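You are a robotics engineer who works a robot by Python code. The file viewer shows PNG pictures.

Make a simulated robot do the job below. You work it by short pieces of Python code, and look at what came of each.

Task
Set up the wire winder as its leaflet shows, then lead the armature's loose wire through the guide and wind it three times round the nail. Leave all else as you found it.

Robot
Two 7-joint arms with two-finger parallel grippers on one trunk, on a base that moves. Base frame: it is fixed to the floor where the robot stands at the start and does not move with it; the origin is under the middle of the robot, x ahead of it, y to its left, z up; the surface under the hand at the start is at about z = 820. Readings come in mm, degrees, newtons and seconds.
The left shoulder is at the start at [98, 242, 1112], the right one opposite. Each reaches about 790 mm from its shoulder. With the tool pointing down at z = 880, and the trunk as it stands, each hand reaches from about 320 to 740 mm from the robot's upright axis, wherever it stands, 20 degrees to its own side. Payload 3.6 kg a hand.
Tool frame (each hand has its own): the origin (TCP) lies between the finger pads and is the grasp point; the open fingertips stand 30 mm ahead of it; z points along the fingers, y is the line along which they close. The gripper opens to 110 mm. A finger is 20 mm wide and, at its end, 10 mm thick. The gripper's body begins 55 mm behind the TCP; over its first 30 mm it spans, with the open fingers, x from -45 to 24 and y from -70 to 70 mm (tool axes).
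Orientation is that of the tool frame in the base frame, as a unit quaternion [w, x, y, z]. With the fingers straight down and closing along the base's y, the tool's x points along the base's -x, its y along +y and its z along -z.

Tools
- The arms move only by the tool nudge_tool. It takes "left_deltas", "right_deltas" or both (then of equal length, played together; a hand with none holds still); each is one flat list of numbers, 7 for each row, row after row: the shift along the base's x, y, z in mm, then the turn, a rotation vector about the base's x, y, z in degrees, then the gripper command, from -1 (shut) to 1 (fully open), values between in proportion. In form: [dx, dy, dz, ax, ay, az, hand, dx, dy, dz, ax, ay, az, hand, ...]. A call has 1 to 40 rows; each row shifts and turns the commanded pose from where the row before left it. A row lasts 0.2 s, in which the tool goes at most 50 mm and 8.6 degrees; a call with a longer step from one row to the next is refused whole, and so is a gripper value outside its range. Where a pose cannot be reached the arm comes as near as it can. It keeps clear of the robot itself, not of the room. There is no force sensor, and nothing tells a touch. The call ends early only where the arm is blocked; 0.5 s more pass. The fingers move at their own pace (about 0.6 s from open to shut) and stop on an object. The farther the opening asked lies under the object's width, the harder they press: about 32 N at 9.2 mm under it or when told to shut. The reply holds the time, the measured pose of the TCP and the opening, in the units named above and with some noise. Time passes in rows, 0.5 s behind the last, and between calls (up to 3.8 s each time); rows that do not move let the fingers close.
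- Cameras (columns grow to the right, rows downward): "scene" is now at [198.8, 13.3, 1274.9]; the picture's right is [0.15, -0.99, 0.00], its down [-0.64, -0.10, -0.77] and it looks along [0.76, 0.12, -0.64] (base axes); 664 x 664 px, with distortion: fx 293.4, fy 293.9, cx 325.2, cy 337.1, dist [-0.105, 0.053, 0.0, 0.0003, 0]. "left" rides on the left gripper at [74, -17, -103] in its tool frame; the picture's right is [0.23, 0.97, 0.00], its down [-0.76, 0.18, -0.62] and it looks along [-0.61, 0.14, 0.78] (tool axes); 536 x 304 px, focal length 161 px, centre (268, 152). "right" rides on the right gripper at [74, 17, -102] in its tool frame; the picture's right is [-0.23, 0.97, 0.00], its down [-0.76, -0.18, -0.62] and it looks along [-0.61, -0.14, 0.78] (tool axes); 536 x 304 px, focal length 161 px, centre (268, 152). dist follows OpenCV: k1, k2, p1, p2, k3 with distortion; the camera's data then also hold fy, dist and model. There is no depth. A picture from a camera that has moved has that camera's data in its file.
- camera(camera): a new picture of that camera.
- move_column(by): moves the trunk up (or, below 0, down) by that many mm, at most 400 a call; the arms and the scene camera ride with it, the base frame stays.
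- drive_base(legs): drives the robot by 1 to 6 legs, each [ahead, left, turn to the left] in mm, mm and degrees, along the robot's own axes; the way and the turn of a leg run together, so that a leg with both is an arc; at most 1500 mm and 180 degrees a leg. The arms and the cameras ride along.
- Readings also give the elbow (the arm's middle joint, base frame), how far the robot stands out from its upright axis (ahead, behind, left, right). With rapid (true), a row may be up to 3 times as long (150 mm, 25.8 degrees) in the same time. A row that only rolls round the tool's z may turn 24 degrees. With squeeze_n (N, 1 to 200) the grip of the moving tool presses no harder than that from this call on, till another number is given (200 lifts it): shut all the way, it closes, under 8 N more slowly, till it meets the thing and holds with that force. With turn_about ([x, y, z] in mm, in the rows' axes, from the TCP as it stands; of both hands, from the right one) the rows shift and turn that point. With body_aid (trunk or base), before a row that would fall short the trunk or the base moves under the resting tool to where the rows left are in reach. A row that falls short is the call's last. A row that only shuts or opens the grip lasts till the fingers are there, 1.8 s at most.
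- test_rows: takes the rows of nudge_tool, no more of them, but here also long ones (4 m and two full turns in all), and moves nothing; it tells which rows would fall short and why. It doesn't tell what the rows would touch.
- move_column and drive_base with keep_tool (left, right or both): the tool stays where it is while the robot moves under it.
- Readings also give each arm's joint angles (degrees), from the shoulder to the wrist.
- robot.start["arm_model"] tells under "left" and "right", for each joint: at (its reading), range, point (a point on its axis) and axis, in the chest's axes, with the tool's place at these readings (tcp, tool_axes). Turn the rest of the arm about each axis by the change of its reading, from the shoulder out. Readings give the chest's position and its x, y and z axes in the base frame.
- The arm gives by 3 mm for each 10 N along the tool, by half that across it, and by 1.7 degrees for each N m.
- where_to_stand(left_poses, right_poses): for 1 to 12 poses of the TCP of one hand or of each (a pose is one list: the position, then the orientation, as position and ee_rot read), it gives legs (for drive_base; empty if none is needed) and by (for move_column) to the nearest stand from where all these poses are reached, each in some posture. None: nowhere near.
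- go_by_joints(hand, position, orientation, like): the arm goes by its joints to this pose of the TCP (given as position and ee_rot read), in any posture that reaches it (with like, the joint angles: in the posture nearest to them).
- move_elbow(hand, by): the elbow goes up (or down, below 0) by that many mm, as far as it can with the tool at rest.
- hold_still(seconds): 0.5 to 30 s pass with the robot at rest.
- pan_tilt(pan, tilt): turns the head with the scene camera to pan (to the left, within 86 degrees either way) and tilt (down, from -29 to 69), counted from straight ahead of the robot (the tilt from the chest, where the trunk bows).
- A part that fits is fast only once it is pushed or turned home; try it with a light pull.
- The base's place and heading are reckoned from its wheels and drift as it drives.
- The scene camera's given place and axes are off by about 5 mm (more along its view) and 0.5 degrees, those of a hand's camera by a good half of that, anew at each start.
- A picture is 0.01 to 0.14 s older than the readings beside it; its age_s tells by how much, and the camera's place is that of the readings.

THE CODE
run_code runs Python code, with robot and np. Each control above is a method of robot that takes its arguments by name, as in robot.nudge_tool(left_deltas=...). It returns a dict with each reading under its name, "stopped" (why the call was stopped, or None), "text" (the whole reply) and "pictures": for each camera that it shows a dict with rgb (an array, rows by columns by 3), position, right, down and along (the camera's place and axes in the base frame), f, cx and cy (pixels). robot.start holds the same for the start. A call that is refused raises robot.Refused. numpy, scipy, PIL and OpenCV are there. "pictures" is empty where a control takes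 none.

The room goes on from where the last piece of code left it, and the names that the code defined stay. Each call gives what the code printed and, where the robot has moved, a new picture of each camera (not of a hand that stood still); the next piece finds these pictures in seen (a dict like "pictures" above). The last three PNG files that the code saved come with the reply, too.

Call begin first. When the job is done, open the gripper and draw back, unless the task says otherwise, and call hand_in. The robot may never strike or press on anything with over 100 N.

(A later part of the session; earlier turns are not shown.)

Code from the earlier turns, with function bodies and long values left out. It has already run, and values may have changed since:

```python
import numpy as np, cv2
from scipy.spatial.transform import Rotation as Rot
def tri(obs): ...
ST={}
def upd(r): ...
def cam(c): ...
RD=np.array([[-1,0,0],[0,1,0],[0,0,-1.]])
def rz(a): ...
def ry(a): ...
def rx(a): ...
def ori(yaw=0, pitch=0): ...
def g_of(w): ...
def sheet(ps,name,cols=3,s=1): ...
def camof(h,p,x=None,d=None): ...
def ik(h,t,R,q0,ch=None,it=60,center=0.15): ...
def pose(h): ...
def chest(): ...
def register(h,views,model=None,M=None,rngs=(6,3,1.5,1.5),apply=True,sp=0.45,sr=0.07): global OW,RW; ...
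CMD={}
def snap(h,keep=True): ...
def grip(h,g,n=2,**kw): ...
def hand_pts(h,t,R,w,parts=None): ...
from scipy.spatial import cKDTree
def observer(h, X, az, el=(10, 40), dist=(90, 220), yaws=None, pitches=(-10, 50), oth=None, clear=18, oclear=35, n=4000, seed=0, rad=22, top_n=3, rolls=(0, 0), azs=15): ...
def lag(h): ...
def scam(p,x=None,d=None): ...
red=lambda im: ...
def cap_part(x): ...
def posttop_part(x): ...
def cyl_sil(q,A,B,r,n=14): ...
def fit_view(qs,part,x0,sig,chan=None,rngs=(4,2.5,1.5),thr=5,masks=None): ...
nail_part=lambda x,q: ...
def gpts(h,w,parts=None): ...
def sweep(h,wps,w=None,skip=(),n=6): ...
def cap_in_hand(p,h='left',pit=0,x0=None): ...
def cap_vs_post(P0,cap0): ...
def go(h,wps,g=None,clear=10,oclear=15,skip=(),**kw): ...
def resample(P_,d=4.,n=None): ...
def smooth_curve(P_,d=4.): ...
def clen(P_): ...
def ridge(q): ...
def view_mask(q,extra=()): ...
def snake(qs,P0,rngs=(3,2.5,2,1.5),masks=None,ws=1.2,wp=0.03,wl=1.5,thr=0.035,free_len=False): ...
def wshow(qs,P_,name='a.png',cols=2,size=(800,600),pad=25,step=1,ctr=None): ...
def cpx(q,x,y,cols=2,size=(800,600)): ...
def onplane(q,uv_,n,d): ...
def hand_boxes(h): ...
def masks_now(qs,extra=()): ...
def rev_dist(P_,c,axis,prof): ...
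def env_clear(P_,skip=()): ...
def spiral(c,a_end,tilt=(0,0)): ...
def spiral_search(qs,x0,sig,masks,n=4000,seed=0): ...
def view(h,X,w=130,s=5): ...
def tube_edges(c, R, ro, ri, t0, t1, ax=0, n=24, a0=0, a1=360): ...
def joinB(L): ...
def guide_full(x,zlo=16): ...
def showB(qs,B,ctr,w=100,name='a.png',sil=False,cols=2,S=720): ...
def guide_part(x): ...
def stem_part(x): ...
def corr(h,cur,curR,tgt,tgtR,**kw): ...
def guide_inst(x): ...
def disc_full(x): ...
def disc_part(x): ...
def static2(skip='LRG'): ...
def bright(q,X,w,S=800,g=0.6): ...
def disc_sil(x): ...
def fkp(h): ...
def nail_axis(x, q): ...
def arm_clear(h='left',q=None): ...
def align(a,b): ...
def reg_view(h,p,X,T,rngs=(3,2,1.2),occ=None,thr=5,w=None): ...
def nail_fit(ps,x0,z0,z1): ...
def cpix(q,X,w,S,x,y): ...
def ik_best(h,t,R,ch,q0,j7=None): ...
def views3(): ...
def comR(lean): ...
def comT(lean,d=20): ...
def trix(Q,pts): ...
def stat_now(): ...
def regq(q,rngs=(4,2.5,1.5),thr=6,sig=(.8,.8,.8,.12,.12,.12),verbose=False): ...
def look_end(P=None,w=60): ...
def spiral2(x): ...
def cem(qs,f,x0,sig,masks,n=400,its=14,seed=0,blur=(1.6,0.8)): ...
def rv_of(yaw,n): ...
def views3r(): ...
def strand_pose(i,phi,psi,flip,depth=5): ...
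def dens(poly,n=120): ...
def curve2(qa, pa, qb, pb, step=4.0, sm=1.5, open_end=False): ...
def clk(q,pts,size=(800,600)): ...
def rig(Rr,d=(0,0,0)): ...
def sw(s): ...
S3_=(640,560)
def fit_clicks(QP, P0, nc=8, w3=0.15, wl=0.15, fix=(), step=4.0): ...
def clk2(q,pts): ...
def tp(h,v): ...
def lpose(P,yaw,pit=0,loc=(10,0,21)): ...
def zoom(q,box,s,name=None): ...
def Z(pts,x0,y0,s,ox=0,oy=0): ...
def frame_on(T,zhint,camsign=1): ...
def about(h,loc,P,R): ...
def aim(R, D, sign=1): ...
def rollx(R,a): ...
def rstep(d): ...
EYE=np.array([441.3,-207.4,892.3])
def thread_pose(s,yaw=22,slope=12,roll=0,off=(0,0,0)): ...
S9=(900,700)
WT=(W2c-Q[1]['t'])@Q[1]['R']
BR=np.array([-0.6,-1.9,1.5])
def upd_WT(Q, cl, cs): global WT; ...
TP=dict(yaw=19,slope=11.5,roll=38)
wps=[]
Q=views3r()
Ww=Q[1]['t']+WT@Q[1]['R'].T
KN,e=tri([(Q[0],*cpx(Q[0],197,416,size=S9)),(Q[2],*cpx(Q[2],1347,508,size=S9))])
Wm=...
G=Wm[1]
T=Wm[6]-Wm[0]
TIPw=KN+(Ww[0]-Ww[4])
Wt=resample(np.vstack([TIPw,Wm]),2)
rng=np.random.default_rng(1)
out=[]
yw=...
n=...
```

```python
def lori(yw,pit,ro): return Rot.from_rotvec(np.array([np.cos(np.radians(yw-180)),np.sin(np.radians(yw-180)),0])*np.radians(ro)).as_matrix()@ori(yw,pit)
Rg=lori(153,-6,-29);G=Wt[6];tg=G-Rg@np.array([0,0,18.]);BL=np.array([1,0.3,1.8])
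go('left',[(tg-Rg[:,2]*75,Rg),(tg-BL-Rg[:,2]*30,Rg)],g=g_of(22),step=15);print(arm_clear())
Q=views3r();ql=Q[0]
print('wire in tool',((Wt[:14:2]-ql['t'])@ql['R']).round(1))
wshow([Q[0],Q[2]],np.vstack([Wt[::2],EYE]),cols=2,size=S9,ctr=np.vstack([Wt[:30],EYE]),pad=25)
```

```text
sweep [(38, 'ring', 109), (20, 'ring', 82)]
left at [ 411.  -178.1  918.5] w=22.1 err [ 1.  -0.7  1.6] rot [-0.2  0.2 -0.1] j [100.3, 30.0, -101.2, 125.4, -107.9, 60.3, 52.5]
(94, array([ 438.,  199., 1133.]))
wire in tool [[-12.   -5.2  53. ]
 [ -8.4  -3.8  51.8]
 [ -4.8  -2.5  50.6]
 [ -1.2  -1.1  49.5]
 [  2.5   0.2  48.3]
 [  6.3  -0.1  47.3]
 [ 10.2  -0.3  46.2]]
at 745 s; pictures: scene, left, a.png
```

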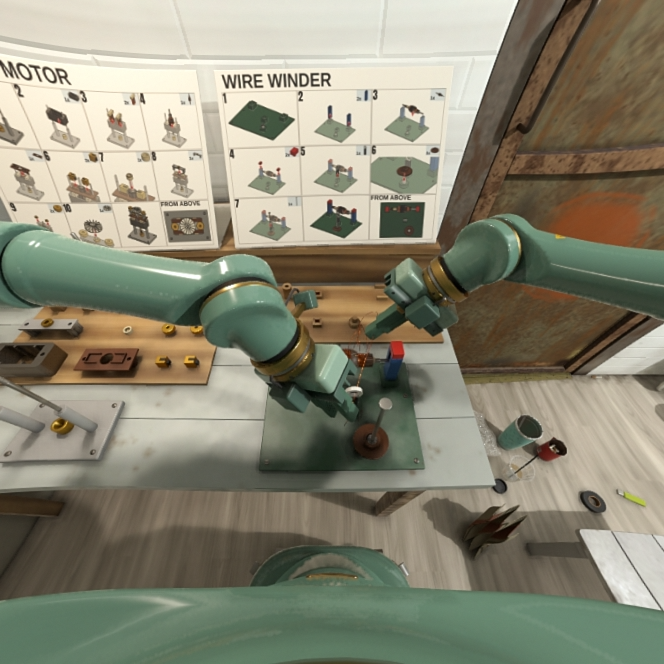

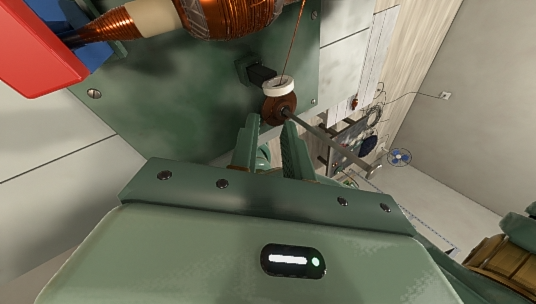

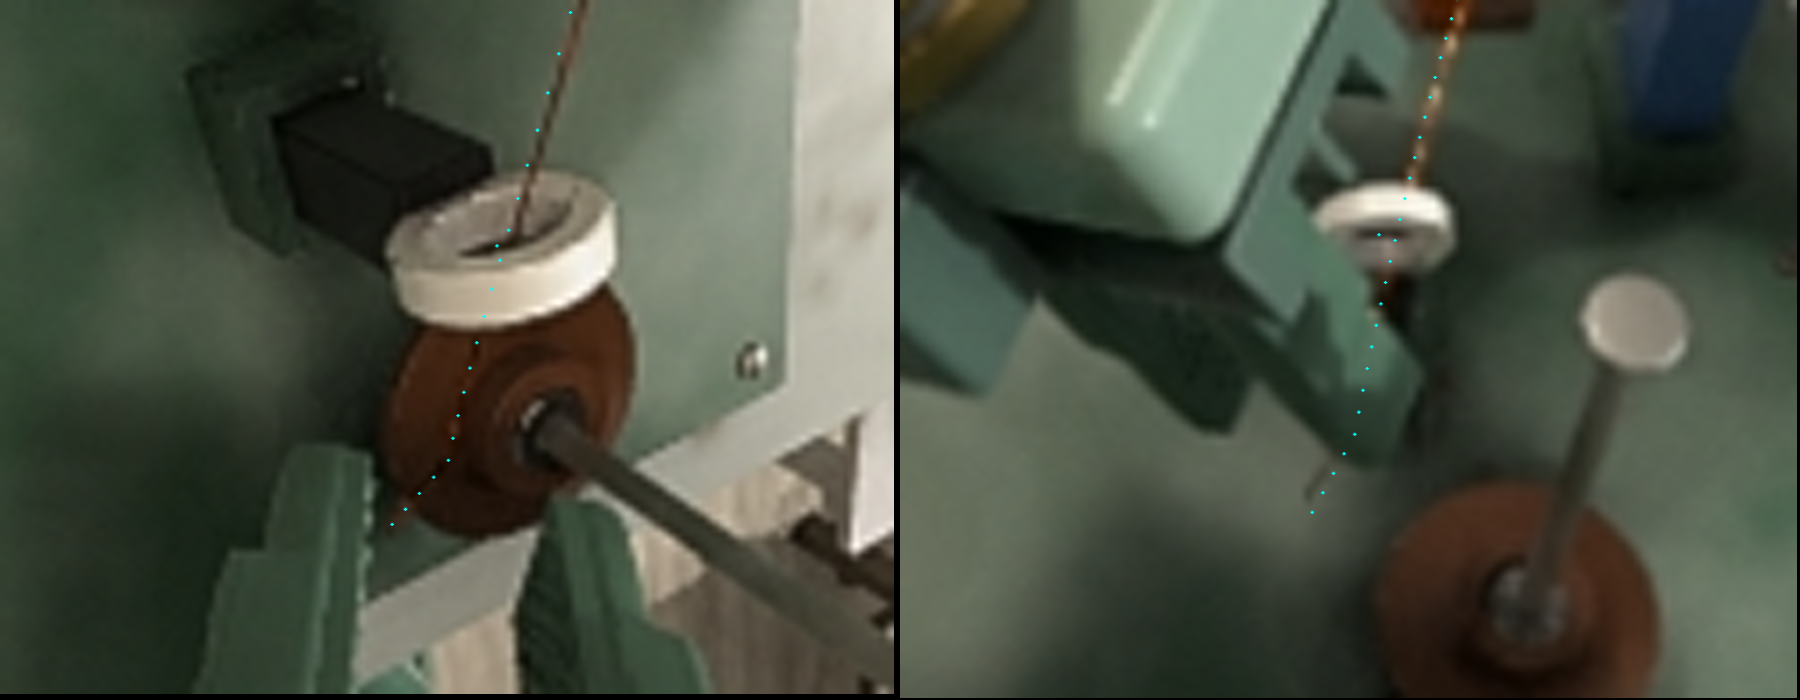

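```python
go('left',[(tg-BL-Rg[:,1]*0.8,Rg)],step=8,clear=8)
q=regq(camof('left',snap('left')));print('wire in tool',((Wt[:14:2]-q['t'])@q['R']).round(1))
grip('left',-1,4)
Q=views3r()
wshow([q,Q[0],Q[2]],None,cols=3,size=S3_,ctr=np.vstack([Wt[:30],EYE]),pad=25)
```

```text
sweep [(11, 'nail', 71)]
left at [ 407.2 -190.4  892.4] w=22.1 err [0.6 0.6 2. ] rot [-0.2  0.2 -0.1] j [97.0, 26.9, -103.1, 123.5, -112.6, 58.5, 55.4]
wire in tool [[-11.5  -4.9  24.4]
 [ -7.9  -3.6  23.2]
 [ -4.3  -2.2  22.1]
 [ -0.6  -0.9  20.9]
 [  3.    0.5  19.8]
 [  6.9   0.2  18.7]
 [ 10.8  -0.1  17.7]]
left width 0.0
at 747 s; pictures: scene, left, a.png
```

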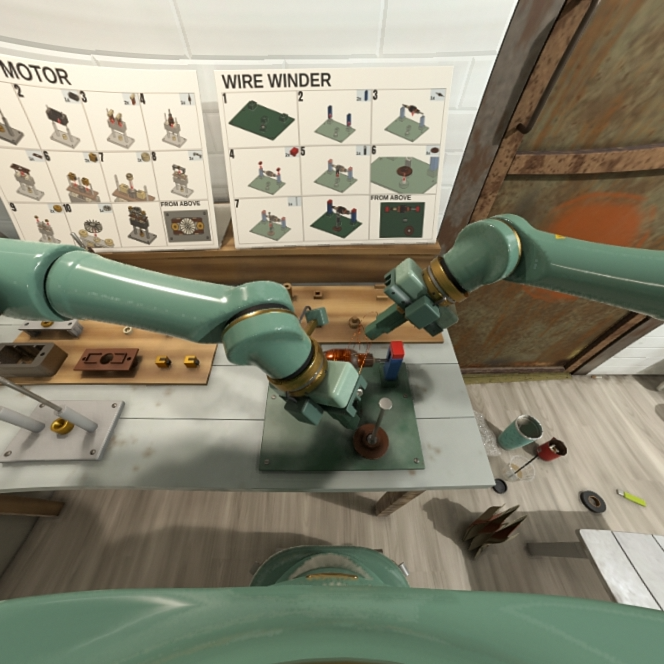

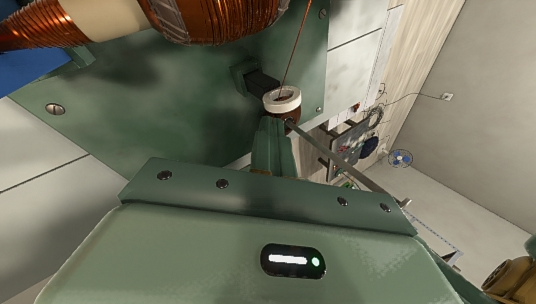

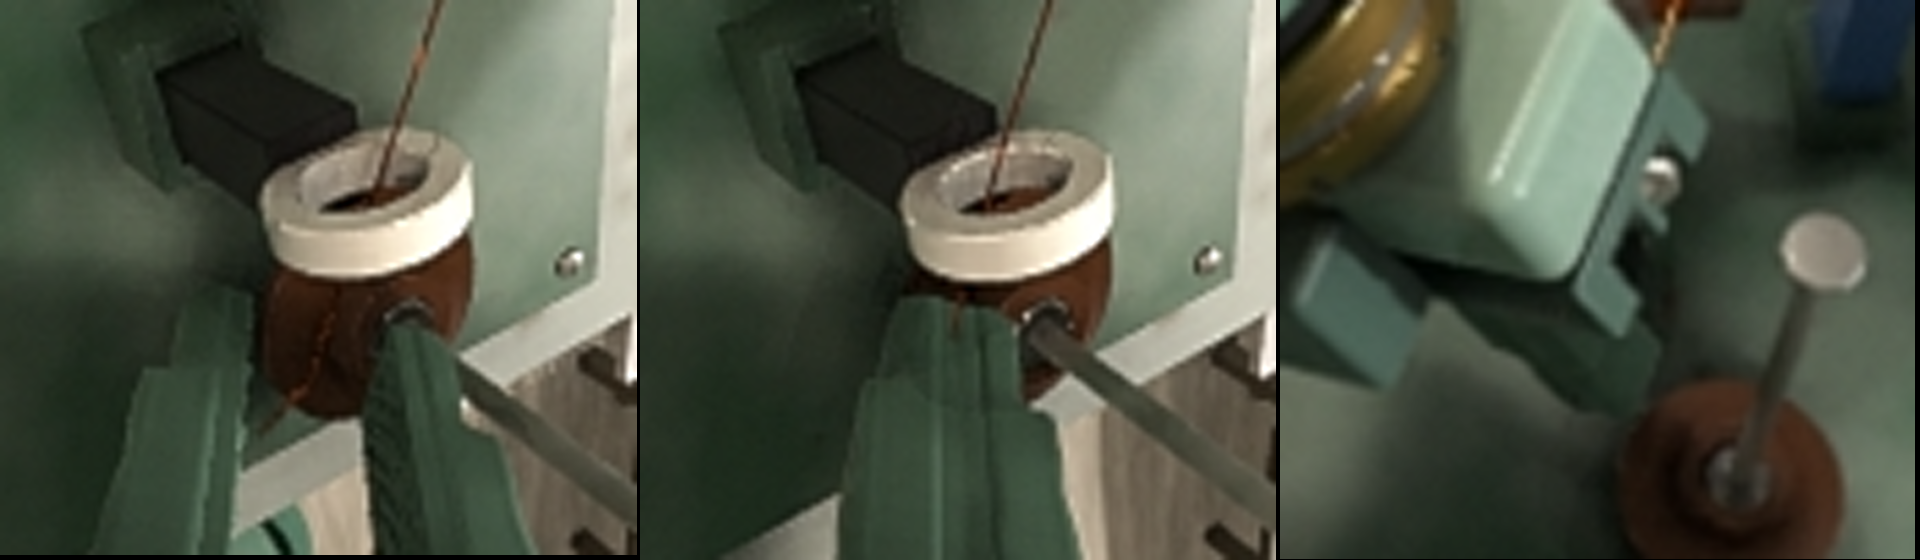

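```python
grip('right',g_of(16),4)
t,R=CMD['right']
go('right',[(t-R[:,2]*25+[4,0,3],R)],step=10,clear=8)
qa=regq(camof('right',snap('right')))
go('right',[(t-R[:,2]*60+[45,0,15],R)],step=12)
Q=views3r()
zoom(Q[2],(300,270,480,430),5,'b.png');sheet([zoom(qa,(150,0,400,170),4),zoom(Q[1],(150,0,400,170),4)],'c.png',1);zoom(Q[0],(200,0,380,150),5,'a.png')
```

```text
right width 15.9
sweep [(16, 'postR', 76)]
right at [ 550.9 -272.8  941.1] w=15.9 err [-0.6 -1.  -0.4] rot [-0.3  0.  -0.1] j [91.2, 47.2, -87.2, 106.3, -90.6, 64.7, 46.5]
sweep [(27, 'postR', 87)]
right at [ 592.4 -295.7  981.8] w=15.9 err [-0.4 -1.6  1.4] rot [-0.3  0.1 -0.1] j [97.1, 45.8, -86.8, 96.3, -84.5, 72.7, 36.3]
at 751 s; pictures: scene, right, b.png, c.png, a.png
```

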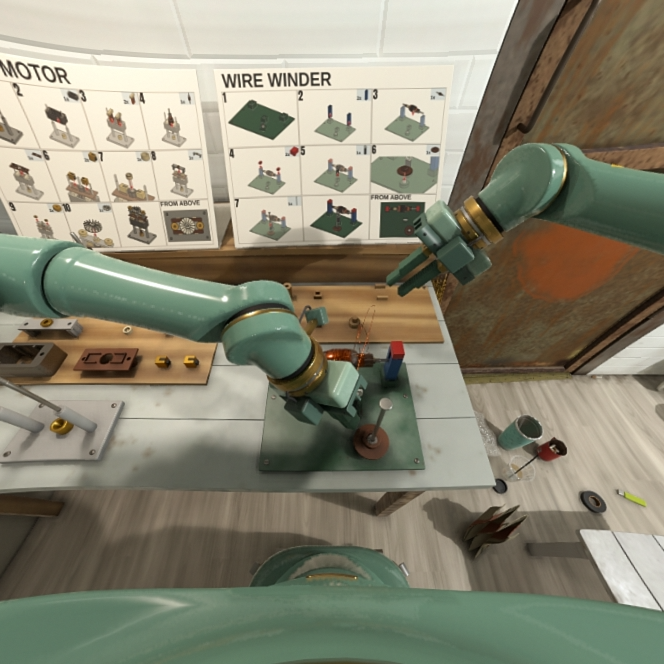

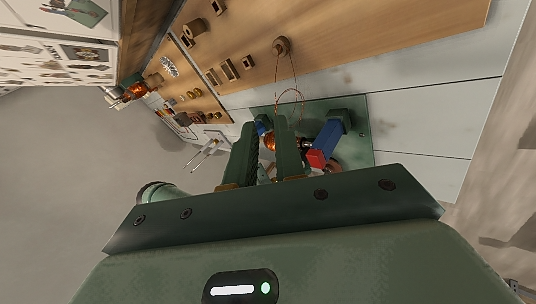

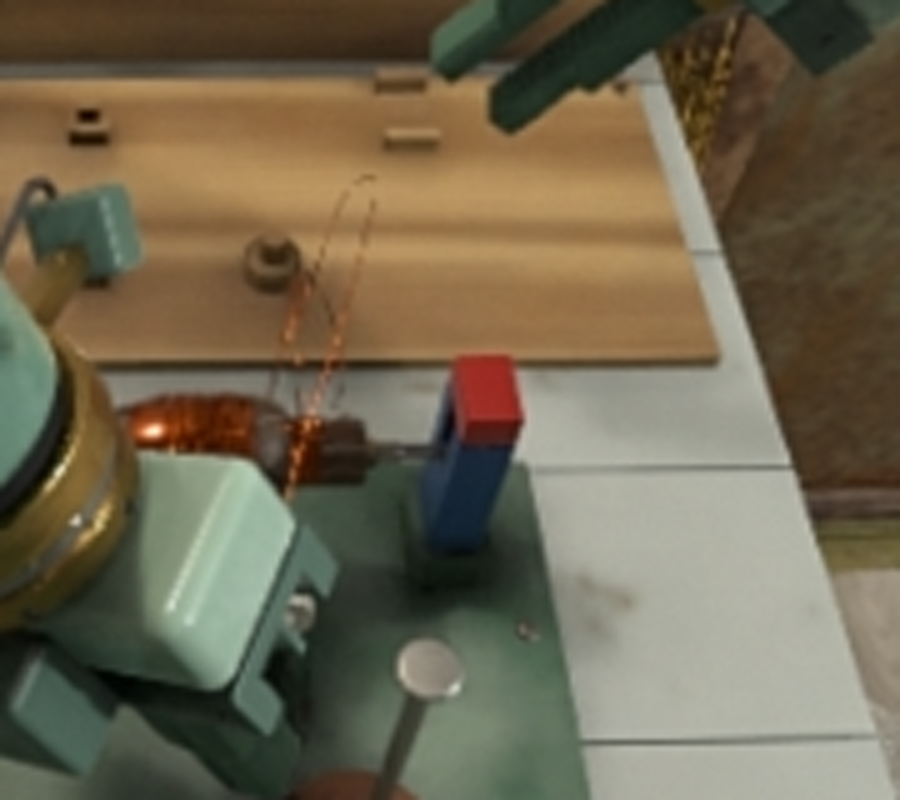

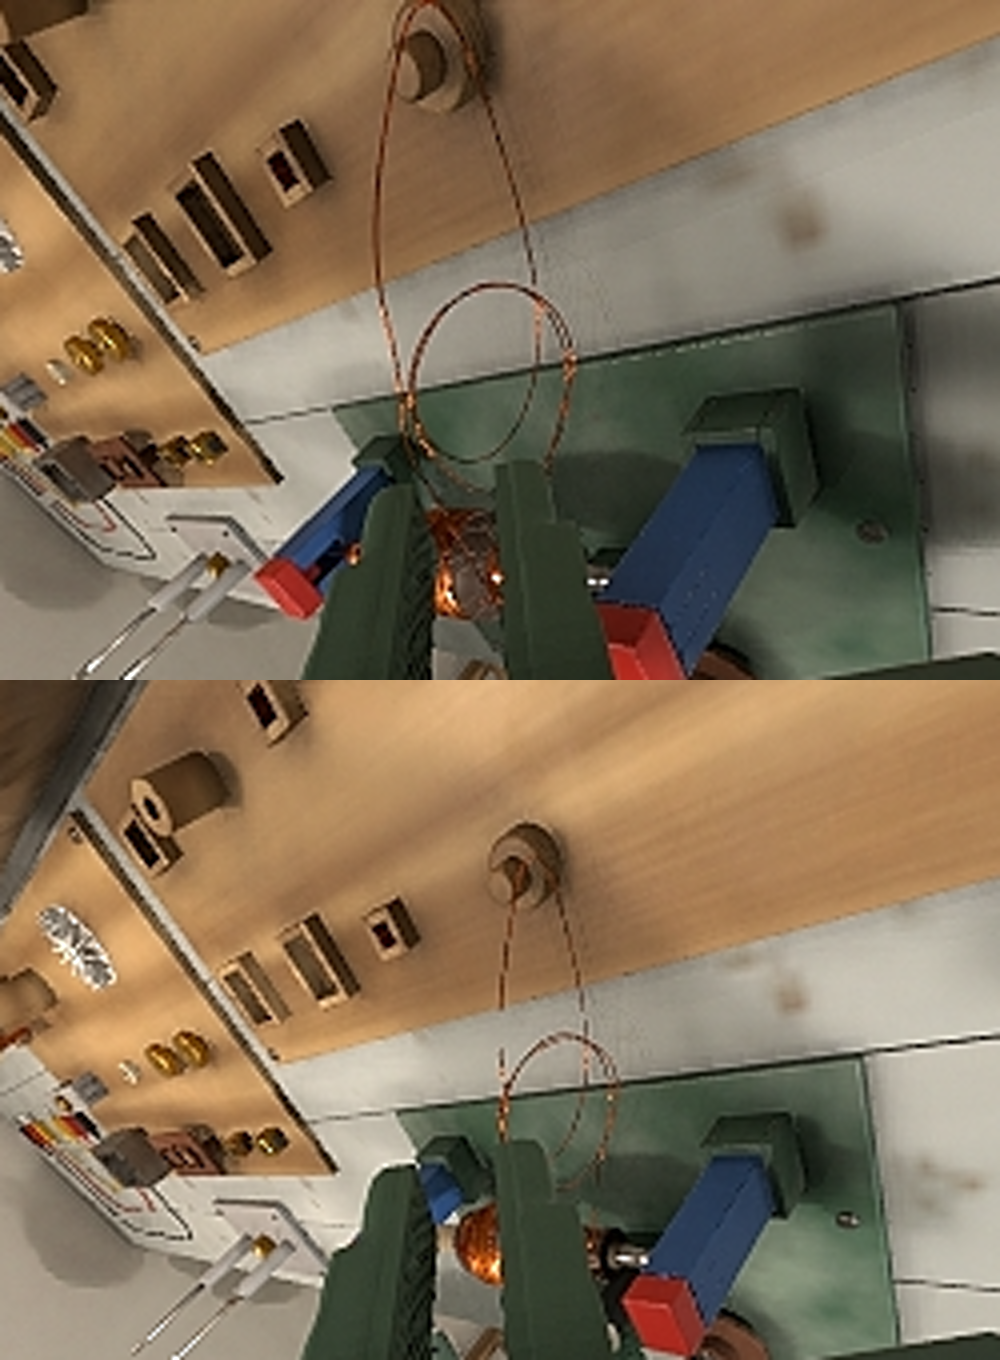

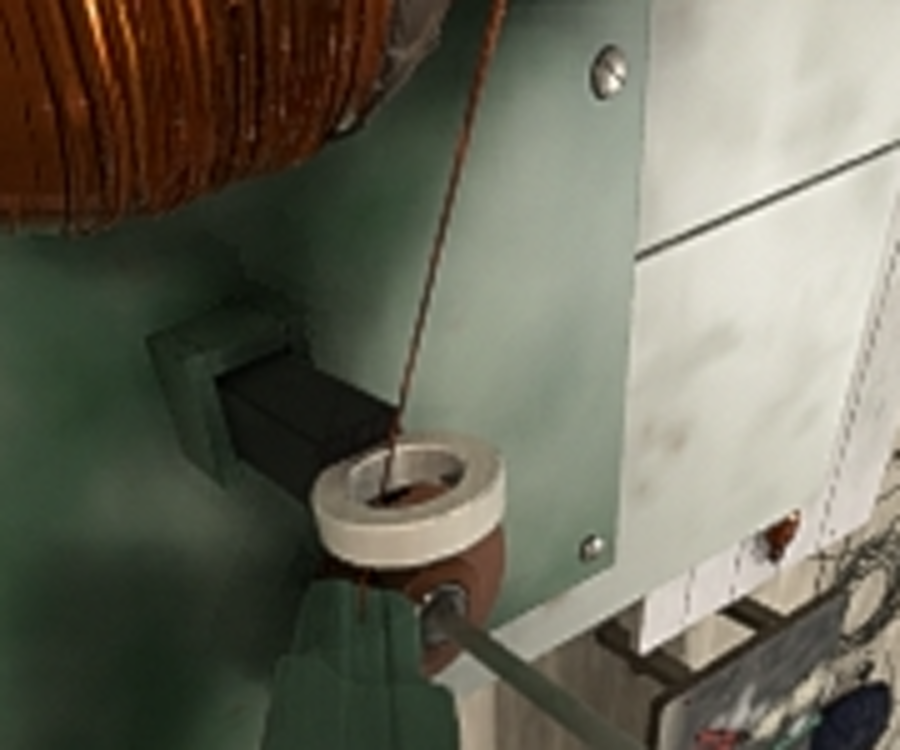

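```python
QA=[qa,Q[1],Q[2]]
o1=observer('right',(570,-240,885),75,el=(10,35),dist=(130,200),rad=70,pitches=(-10,60),rolls=(-45,45),n=30000,clear=25,top_n=6)
print(ST['right_joint angles'])
```

```text
1.13 [ 523. -275.  967.] [-251.   48.   -2.] [201.  74.] env 26 postR oth 67 [ 89.  49. -83. 104. -77.  74.  95.]
1.1 [ 531. -268.  968.] [-268.   50.    1.] [213.  73.] env 26 postR oth 59 [ 87.  51. -82. 109. -80.  61. 115.]
1.09 [ 516. -266.  966.] [-254.   42.  -10.] [208.  72.] env 27 postR oth 54 [ 91.  51. -85. 115. -89.  63. 115.]
1.08 [ 516. -301.  948.] [-219.   45.  -29.] [206.  74.] env 27 postR oth 85 [ 84.  54. -81. 106. -74.  70.  68.]
1.07 [ 490. -286.  936.] [-227.   37.  -40.] [205.  73.] env 34 postR oth 67 [ 79.  63. -84. 126. -95.  42. 102.]
1.05 [ 505. -305.  949.] [-232.   60.  -33.] [205.  70.] env 32 postR oth 81 [ 71.  62. -74. 113. -62.  52.  78.]
[97.1, 45.8, -86.8, 96.3, -84.5, 72.7, 36.3]
at 751 s; pictures: none, as the robot has not moved
```

```python
R=rz(-250)@ry(-48)@rx(-8)@RD
go('right',[((560,-310,975),R)],step=20)
qb=regq(camof('right',snap('right')))
zoom(qb,(100,0,400,170),4.5,'a.png')
```

```text
sweep [(37, 'postR', 110)]
right at [ 560.5 -312.6  975.6] w=15.9 err [ 0.5 -2.6  0.6] rot [-0.1 -0.1 -0.1] j [92.7, 51.5, -85.7, 98.6, -73.3, 73.1, 88.2]
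at 753 s; pictures: scene, right, a.png
```

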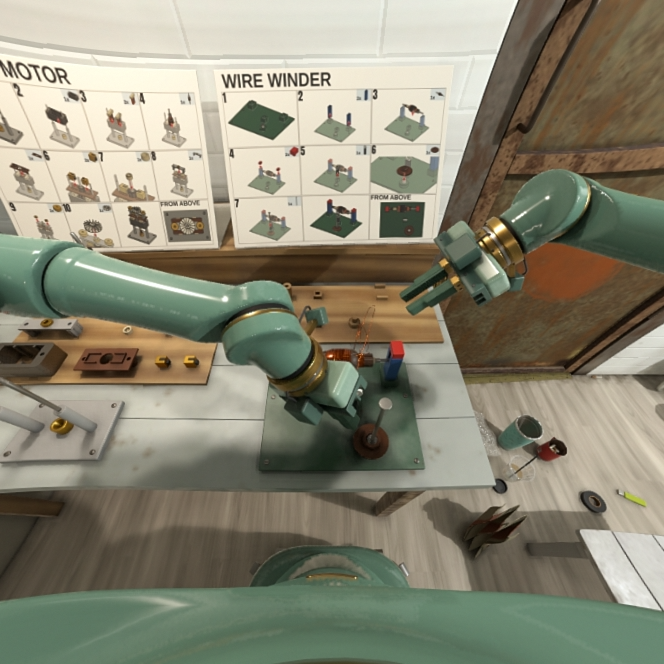

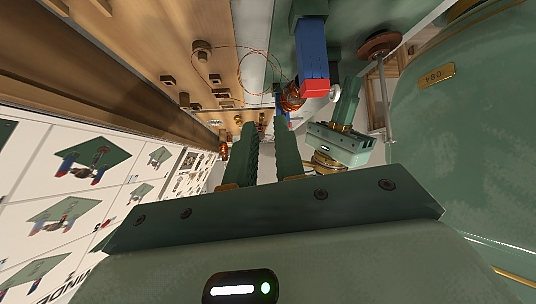

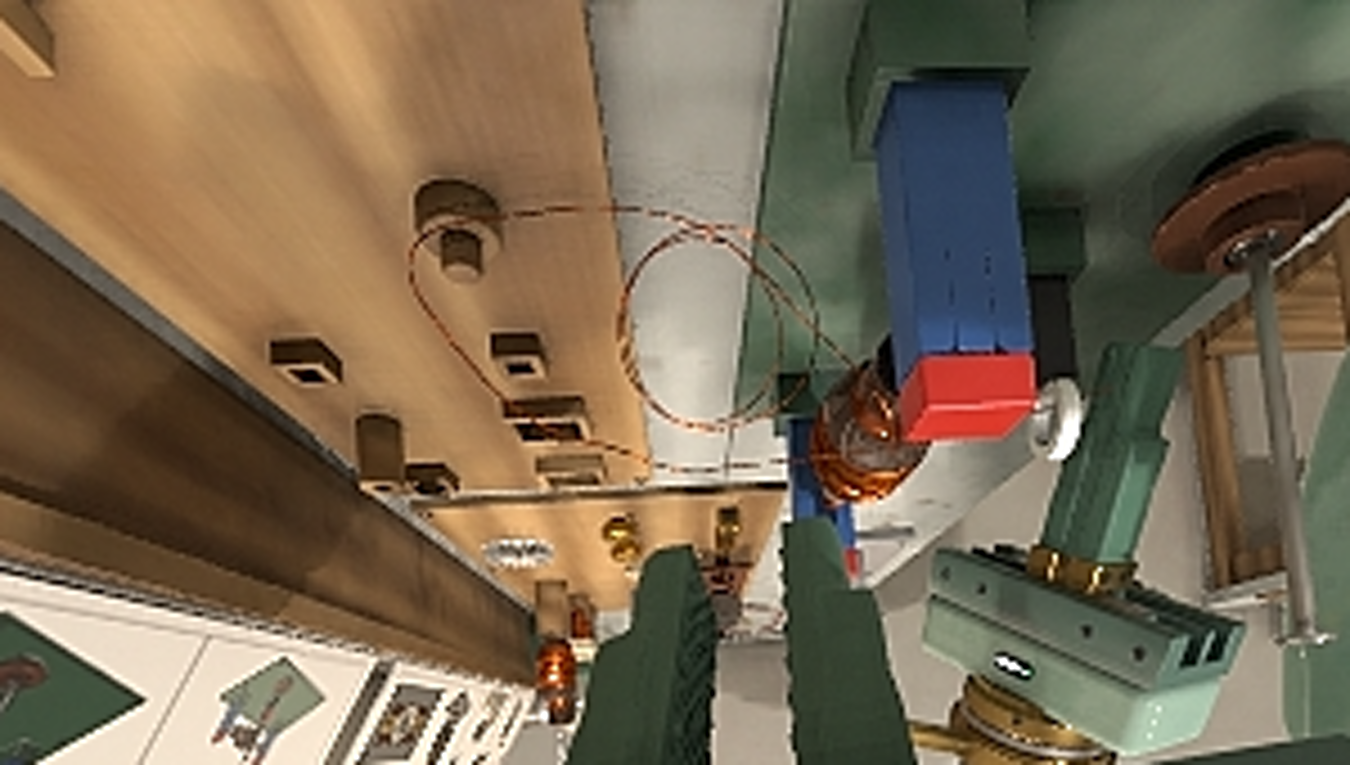

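```python
LX=(10,0,19);P=tp('left',LX);print(P.round(1))
R=lori(158,-6,-27)
go('left',[about('left',LX,(398,-195,878.5),CMD['left'][1]),about('left',LX,(373,-186,876),R)],step=5,astep=3,clear=8);print(arm_clear(),lag('left').round(1))
Q=views3r()
zoom(Q[1],(100,0,400,170),4.5,'a.png');zoom(Q[0],(200,0,380,150),5,'b.png')
```

```text
[ 413.3 -204.2  874.8]
sweep [(16, 'nailh', 114), (17, 'nailh', 130)]
left at [ 366.9 -173.9  894.5] w=0.0 err [2.  0.1 2.6] rot [-0.4  0.1 -0.4] j [97.9, 28.5, -105.0, 134.6, -125.3, 61.6, 72.7]
(82, array([ 441.,  194., 1118.])) [1.3 1.1 2.9]
at 756 s; pictures: scene, left, a.png, b.png
```

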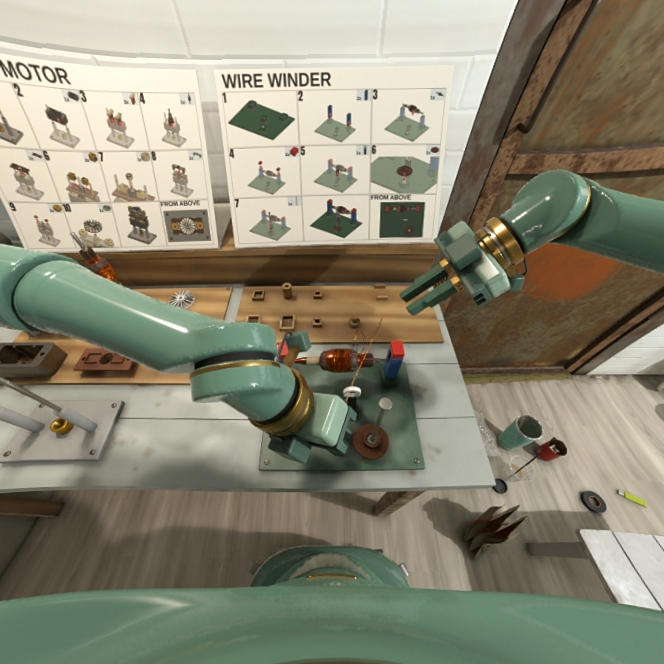

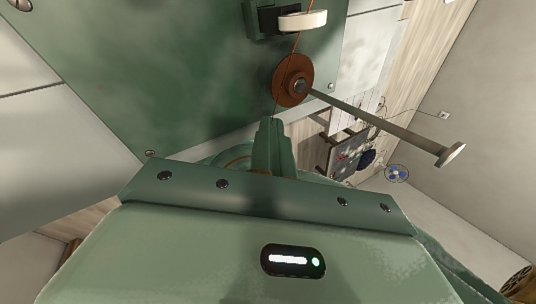

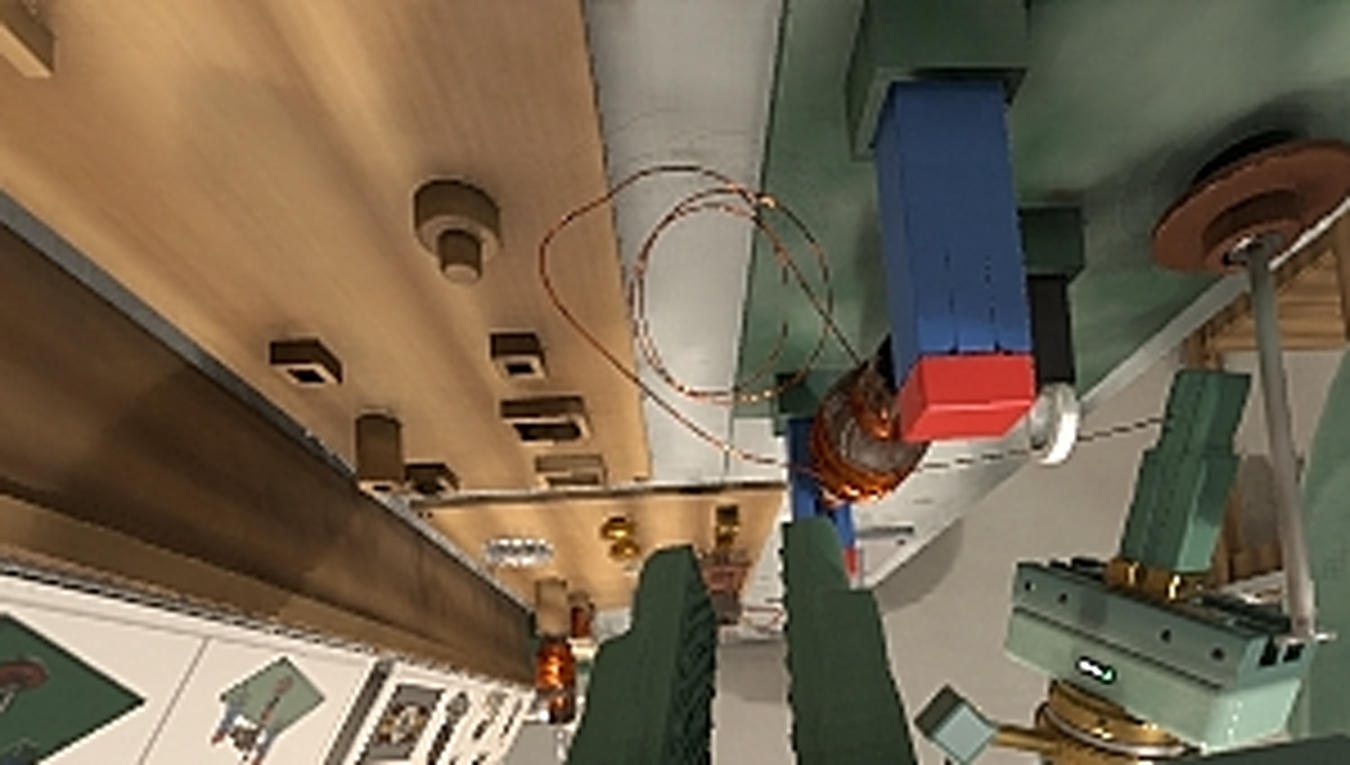

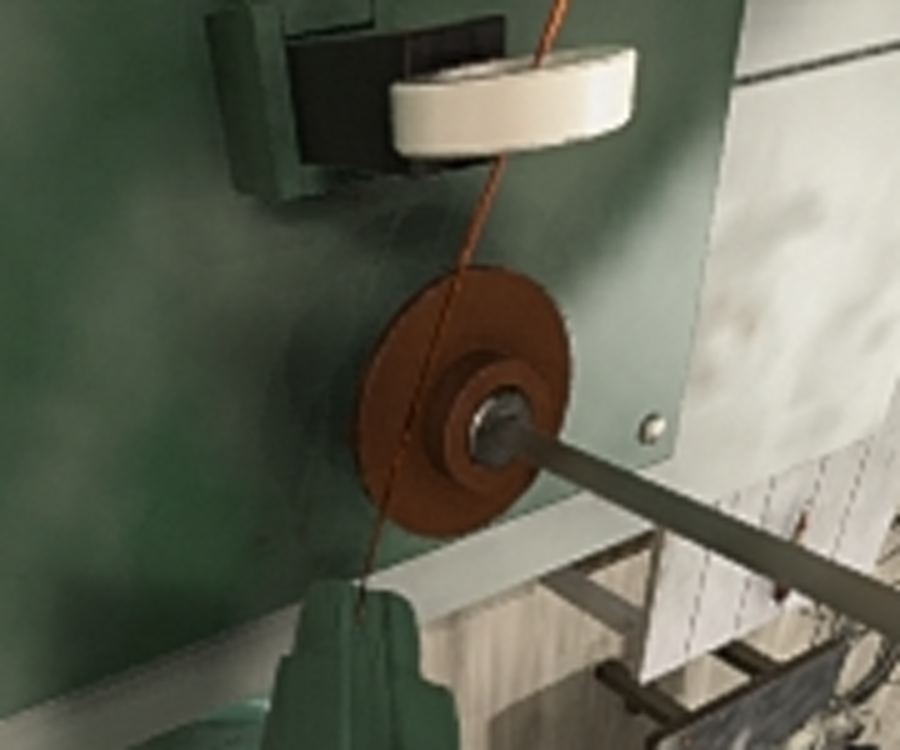

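```python
print(chest()[0].round(),pose('left')[0].round(1),pose('right')[0].round(1))
r=robot.drive_base(legs=[[-130,0,0]],keep_tool='both');upd(r);print(r['text'][:900])
print(chest()[0].round(),pose('left')[0].round(1),pose('right')[0].round(1),arm_clear())
vl=snap('left');vr=snap('right')
g=register('left',[vl],apply=False);g2=register('right',[vr],apply=False)
```

```text
[ 132. -170. 1144.] [ 366.9 -173.9  894.5] [ 560.5 -312.9  975.5]
clock: 759.1
left_position: [405.6, -26.8, 894.0]
left_ee_rot: [0.237, 0.97, 0.009, 0.049]
left_grip_width: 0.0
left_joint angles: [99.2, 27.7, -102.2, 108.7, -101.7, 60.4, 40.6]
left_elbow: [222.2, 292.8, 1123.8]
right_position: [636.2, -82.9, 974.1]
right_ee_rot: [-0.225, 0.819, -0.398, -0.346]
right_grip_width: 15.9
right_joint angles: [96.1, 28.6, -87.8, 52.1, -73.0, 93.1, 62.1]
right_elbow: [484.8, -385.1, 1112.8]
trunk travel left (down, up): [-256.0, 507.0]
robot x, y, heading: [3.0, -184.3, 21.4]
stands out: [702.0, 315.0, 425.0, 429.0]
chest position: [66.2, -157.4, 1142.2]
chest axes: [[0.9143, 0.3574, -0.1905], [-0.3641, 0.9314, 0.0001], [0.1775, 0.0693, 0.9817]]
head pan, tilt: [0.1, 52.0]
[   4. -170. 1142.] [ 367.6 -174.6  894. ] [ 561.  -312.2  974.1] (110, array([ 315.,  189., 1124.]))
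reg [-0.62  0.26  0.09] rms 0.3394388623330193
[[ 0.    0.    0.18  0.06 -0.03  0.  ]]
reg [ 1.4  -6.25  0.08] rms 0.5493574464299043
[[ 0.   -0.   -1.24 -0.11  0.02 -0.  ]]
at 759 s; pictures: scene
```

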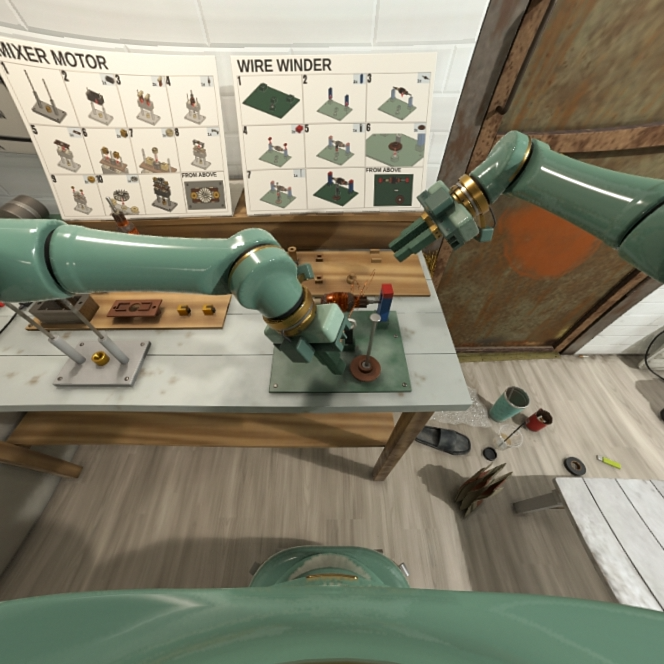

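```python
ql=regq(camof('left',vl),verbose=True);qr=regq(camof('right',vr),verbose=True);qs_=regq(scam(cam('scene')),sig=(2,2,2,.3,.3,.3),verbose=True)
print(CMD['left'][0],CMD['right'][0],ql['t'],qr['t'])
B=stat_now()
wshow([ql,qr,qs_],B[0][::2],cols=3,size=S3_,ctr=np.array([EYE,(385,-235,850),(385,-235,977),(500,-276,920)]))
```

```text
reg [ 0.86 -0.07  1.77  0.04 -0.01  0.01] 55
reg [0.1  0.42 0.2  0.1  0.15 0.17] 160
reg [ 0.91 -0.34 -0.03  0.02  0.35 -0.16] 173
[ 364.97 -174.02  891.91] [ 560. -310.  975.] [ 367.65 -173.92  896.18] [ 560.81 -311.79  974.61]
at 759 s; pictures: a.png
```

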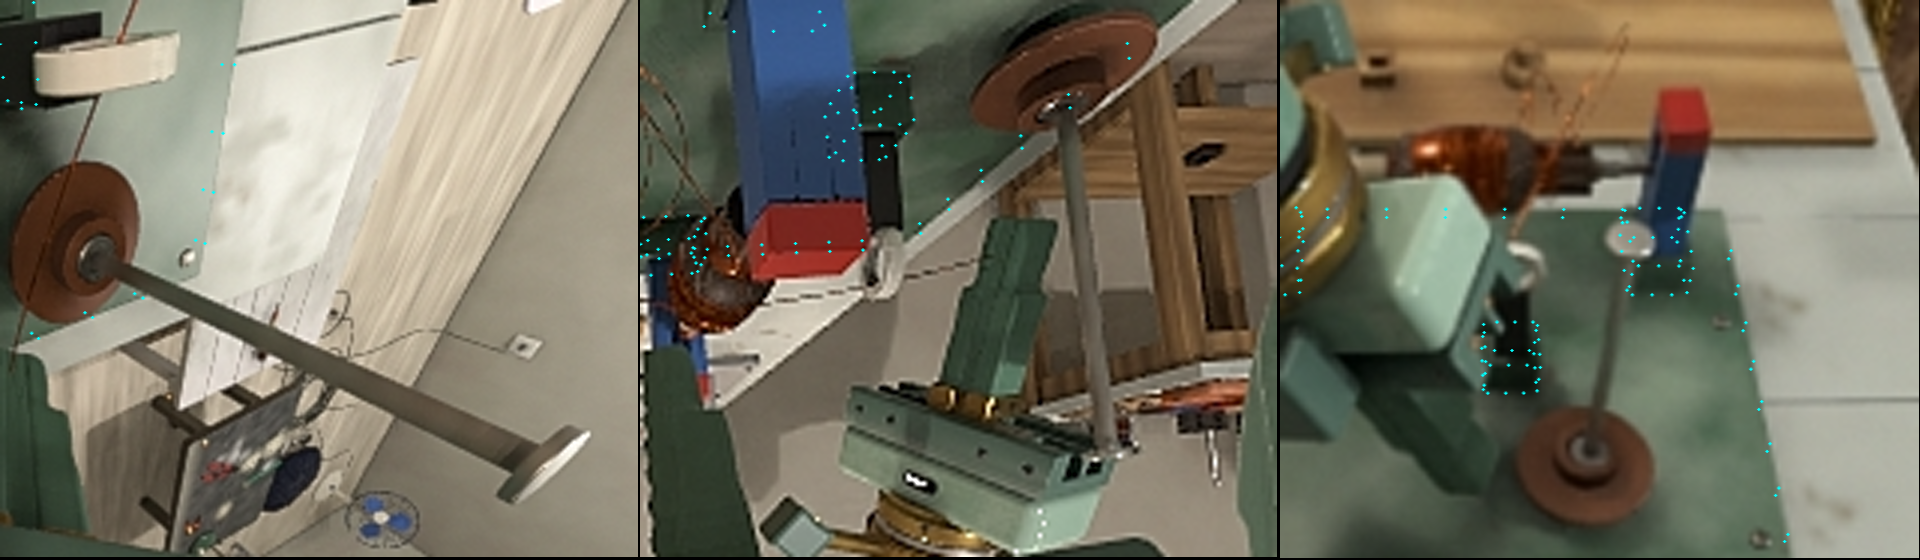

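```python
go('left',[about('left',LX,(335,-172,872),lori(160,-6,-18))],step=5,astep=3,clear=8);print(arm_clear(),lag('left').round(1))
Q=views3r()
zoom(Q[1],(160,0,400,130),5.5,'a.png');zoom(Q[2],(280,250,420,400),6,'b.png')
```

```text
sweep [(24, 'nailh', 155)]
left at [ 327.5 -163.2  892.2] w=0.0 err [ 1.8 -0.5  3.2] rot [-0.3  0.  -0.4] j [104.1, 25.5, -106.6, 118.8, -113.8, 65.7, 56.9]
(130, array([ 319.,  178., 1147.])) [ 1.7 -0.6  3.1]
at 761 s; pictures: scene, left, a.png, b.png
```

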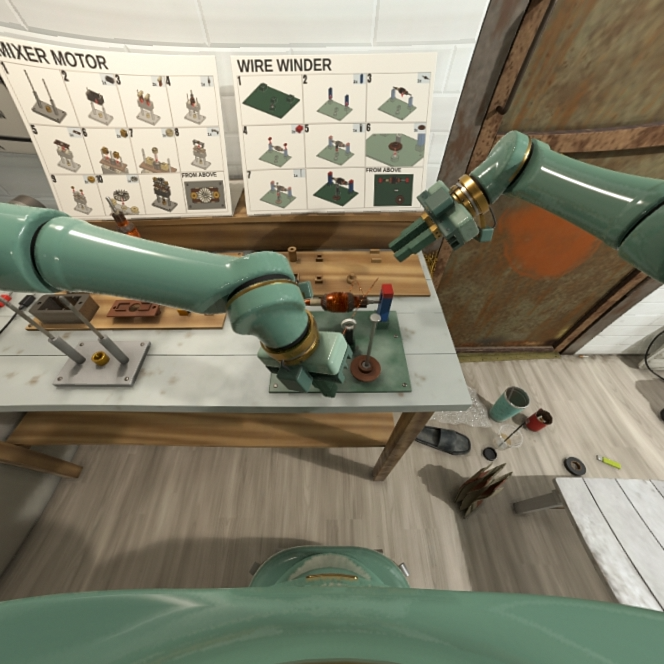

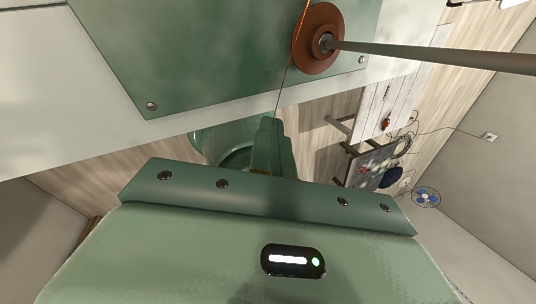

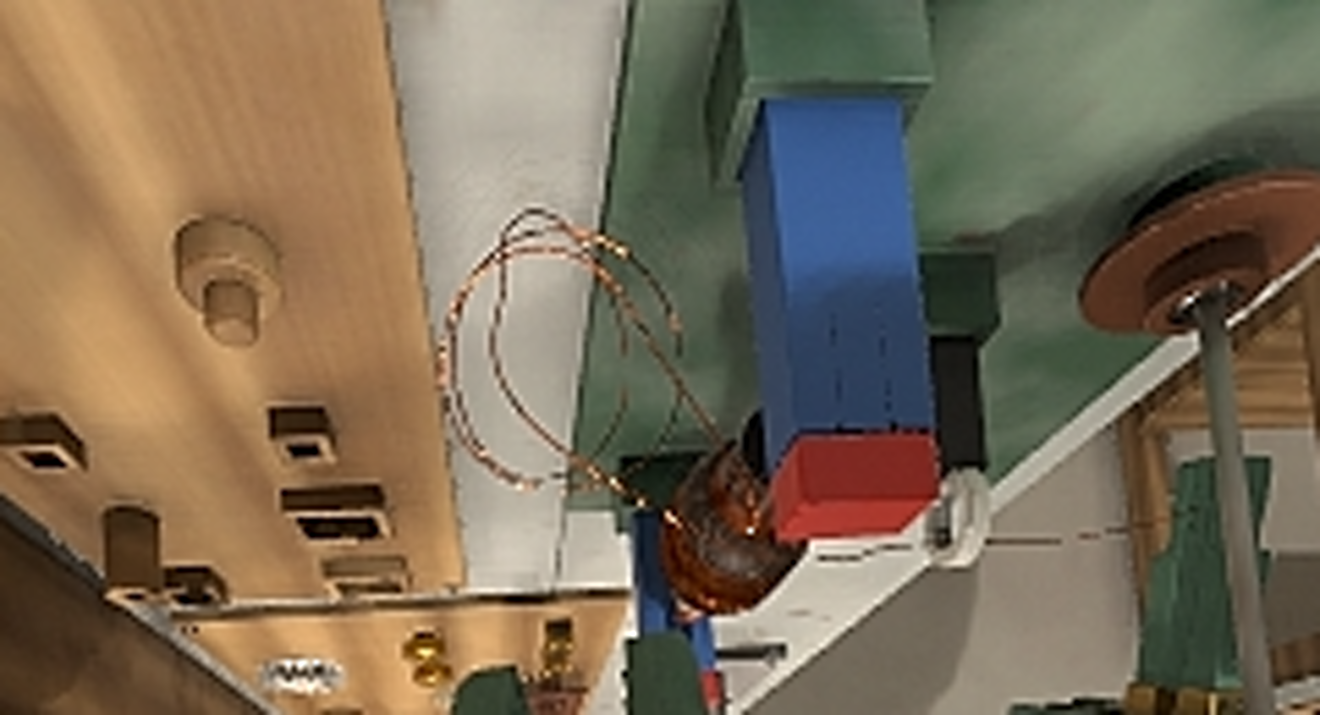

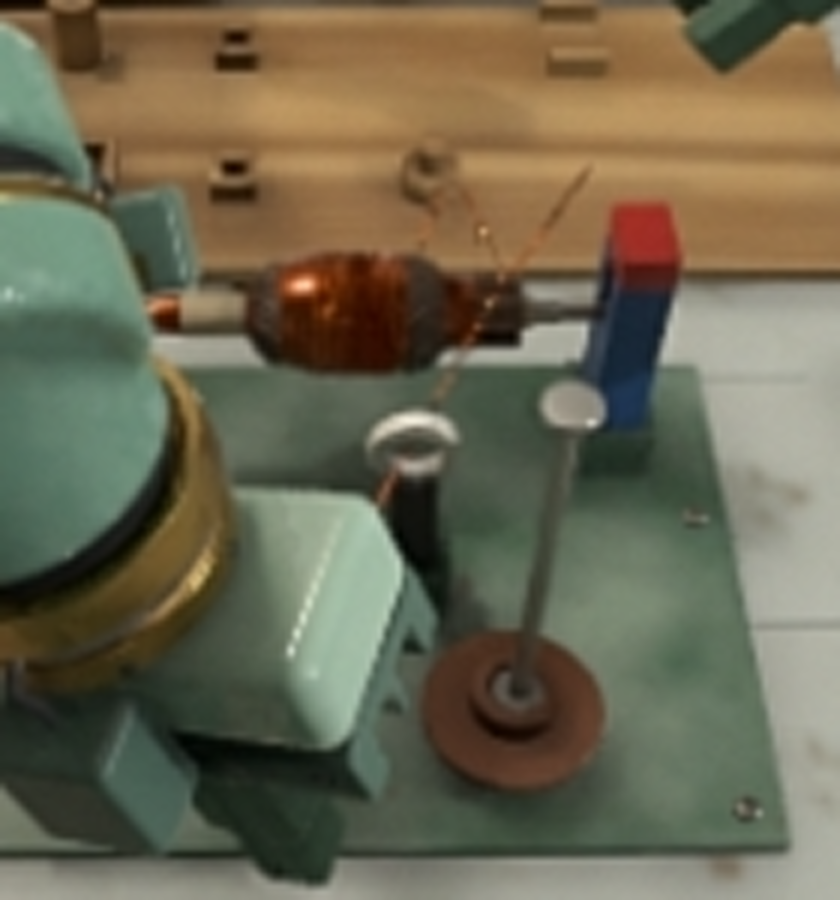

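```python
go('left',[about('left',LX,(305,-166,861),lori(162,-8,-10))],step=4,astep=3,clear=8);print(arm_clear(),lag('left').round(1))
Q=views3r()
zoom(Q[1],(160,0,400,130),5.5,'a.png');zoom(Q[2],(280,250,420,400),6,'b.png')
```

```text
sweep [(25, 'table', 179)]
left at [ 296.2 -157.7  883.1] w=0.0 err [2.2 1.5 4.9] rot [-0.4  0.2 -0.3] j [106.6, 20.7, -110.2, 125.5, -124.9, 72.4, 70.9]
(144, array([ 326.,  154., 1159.])) [2.2 1.5 4.5]
at 764 s; pictures: scene, left, a.png, b.png
```

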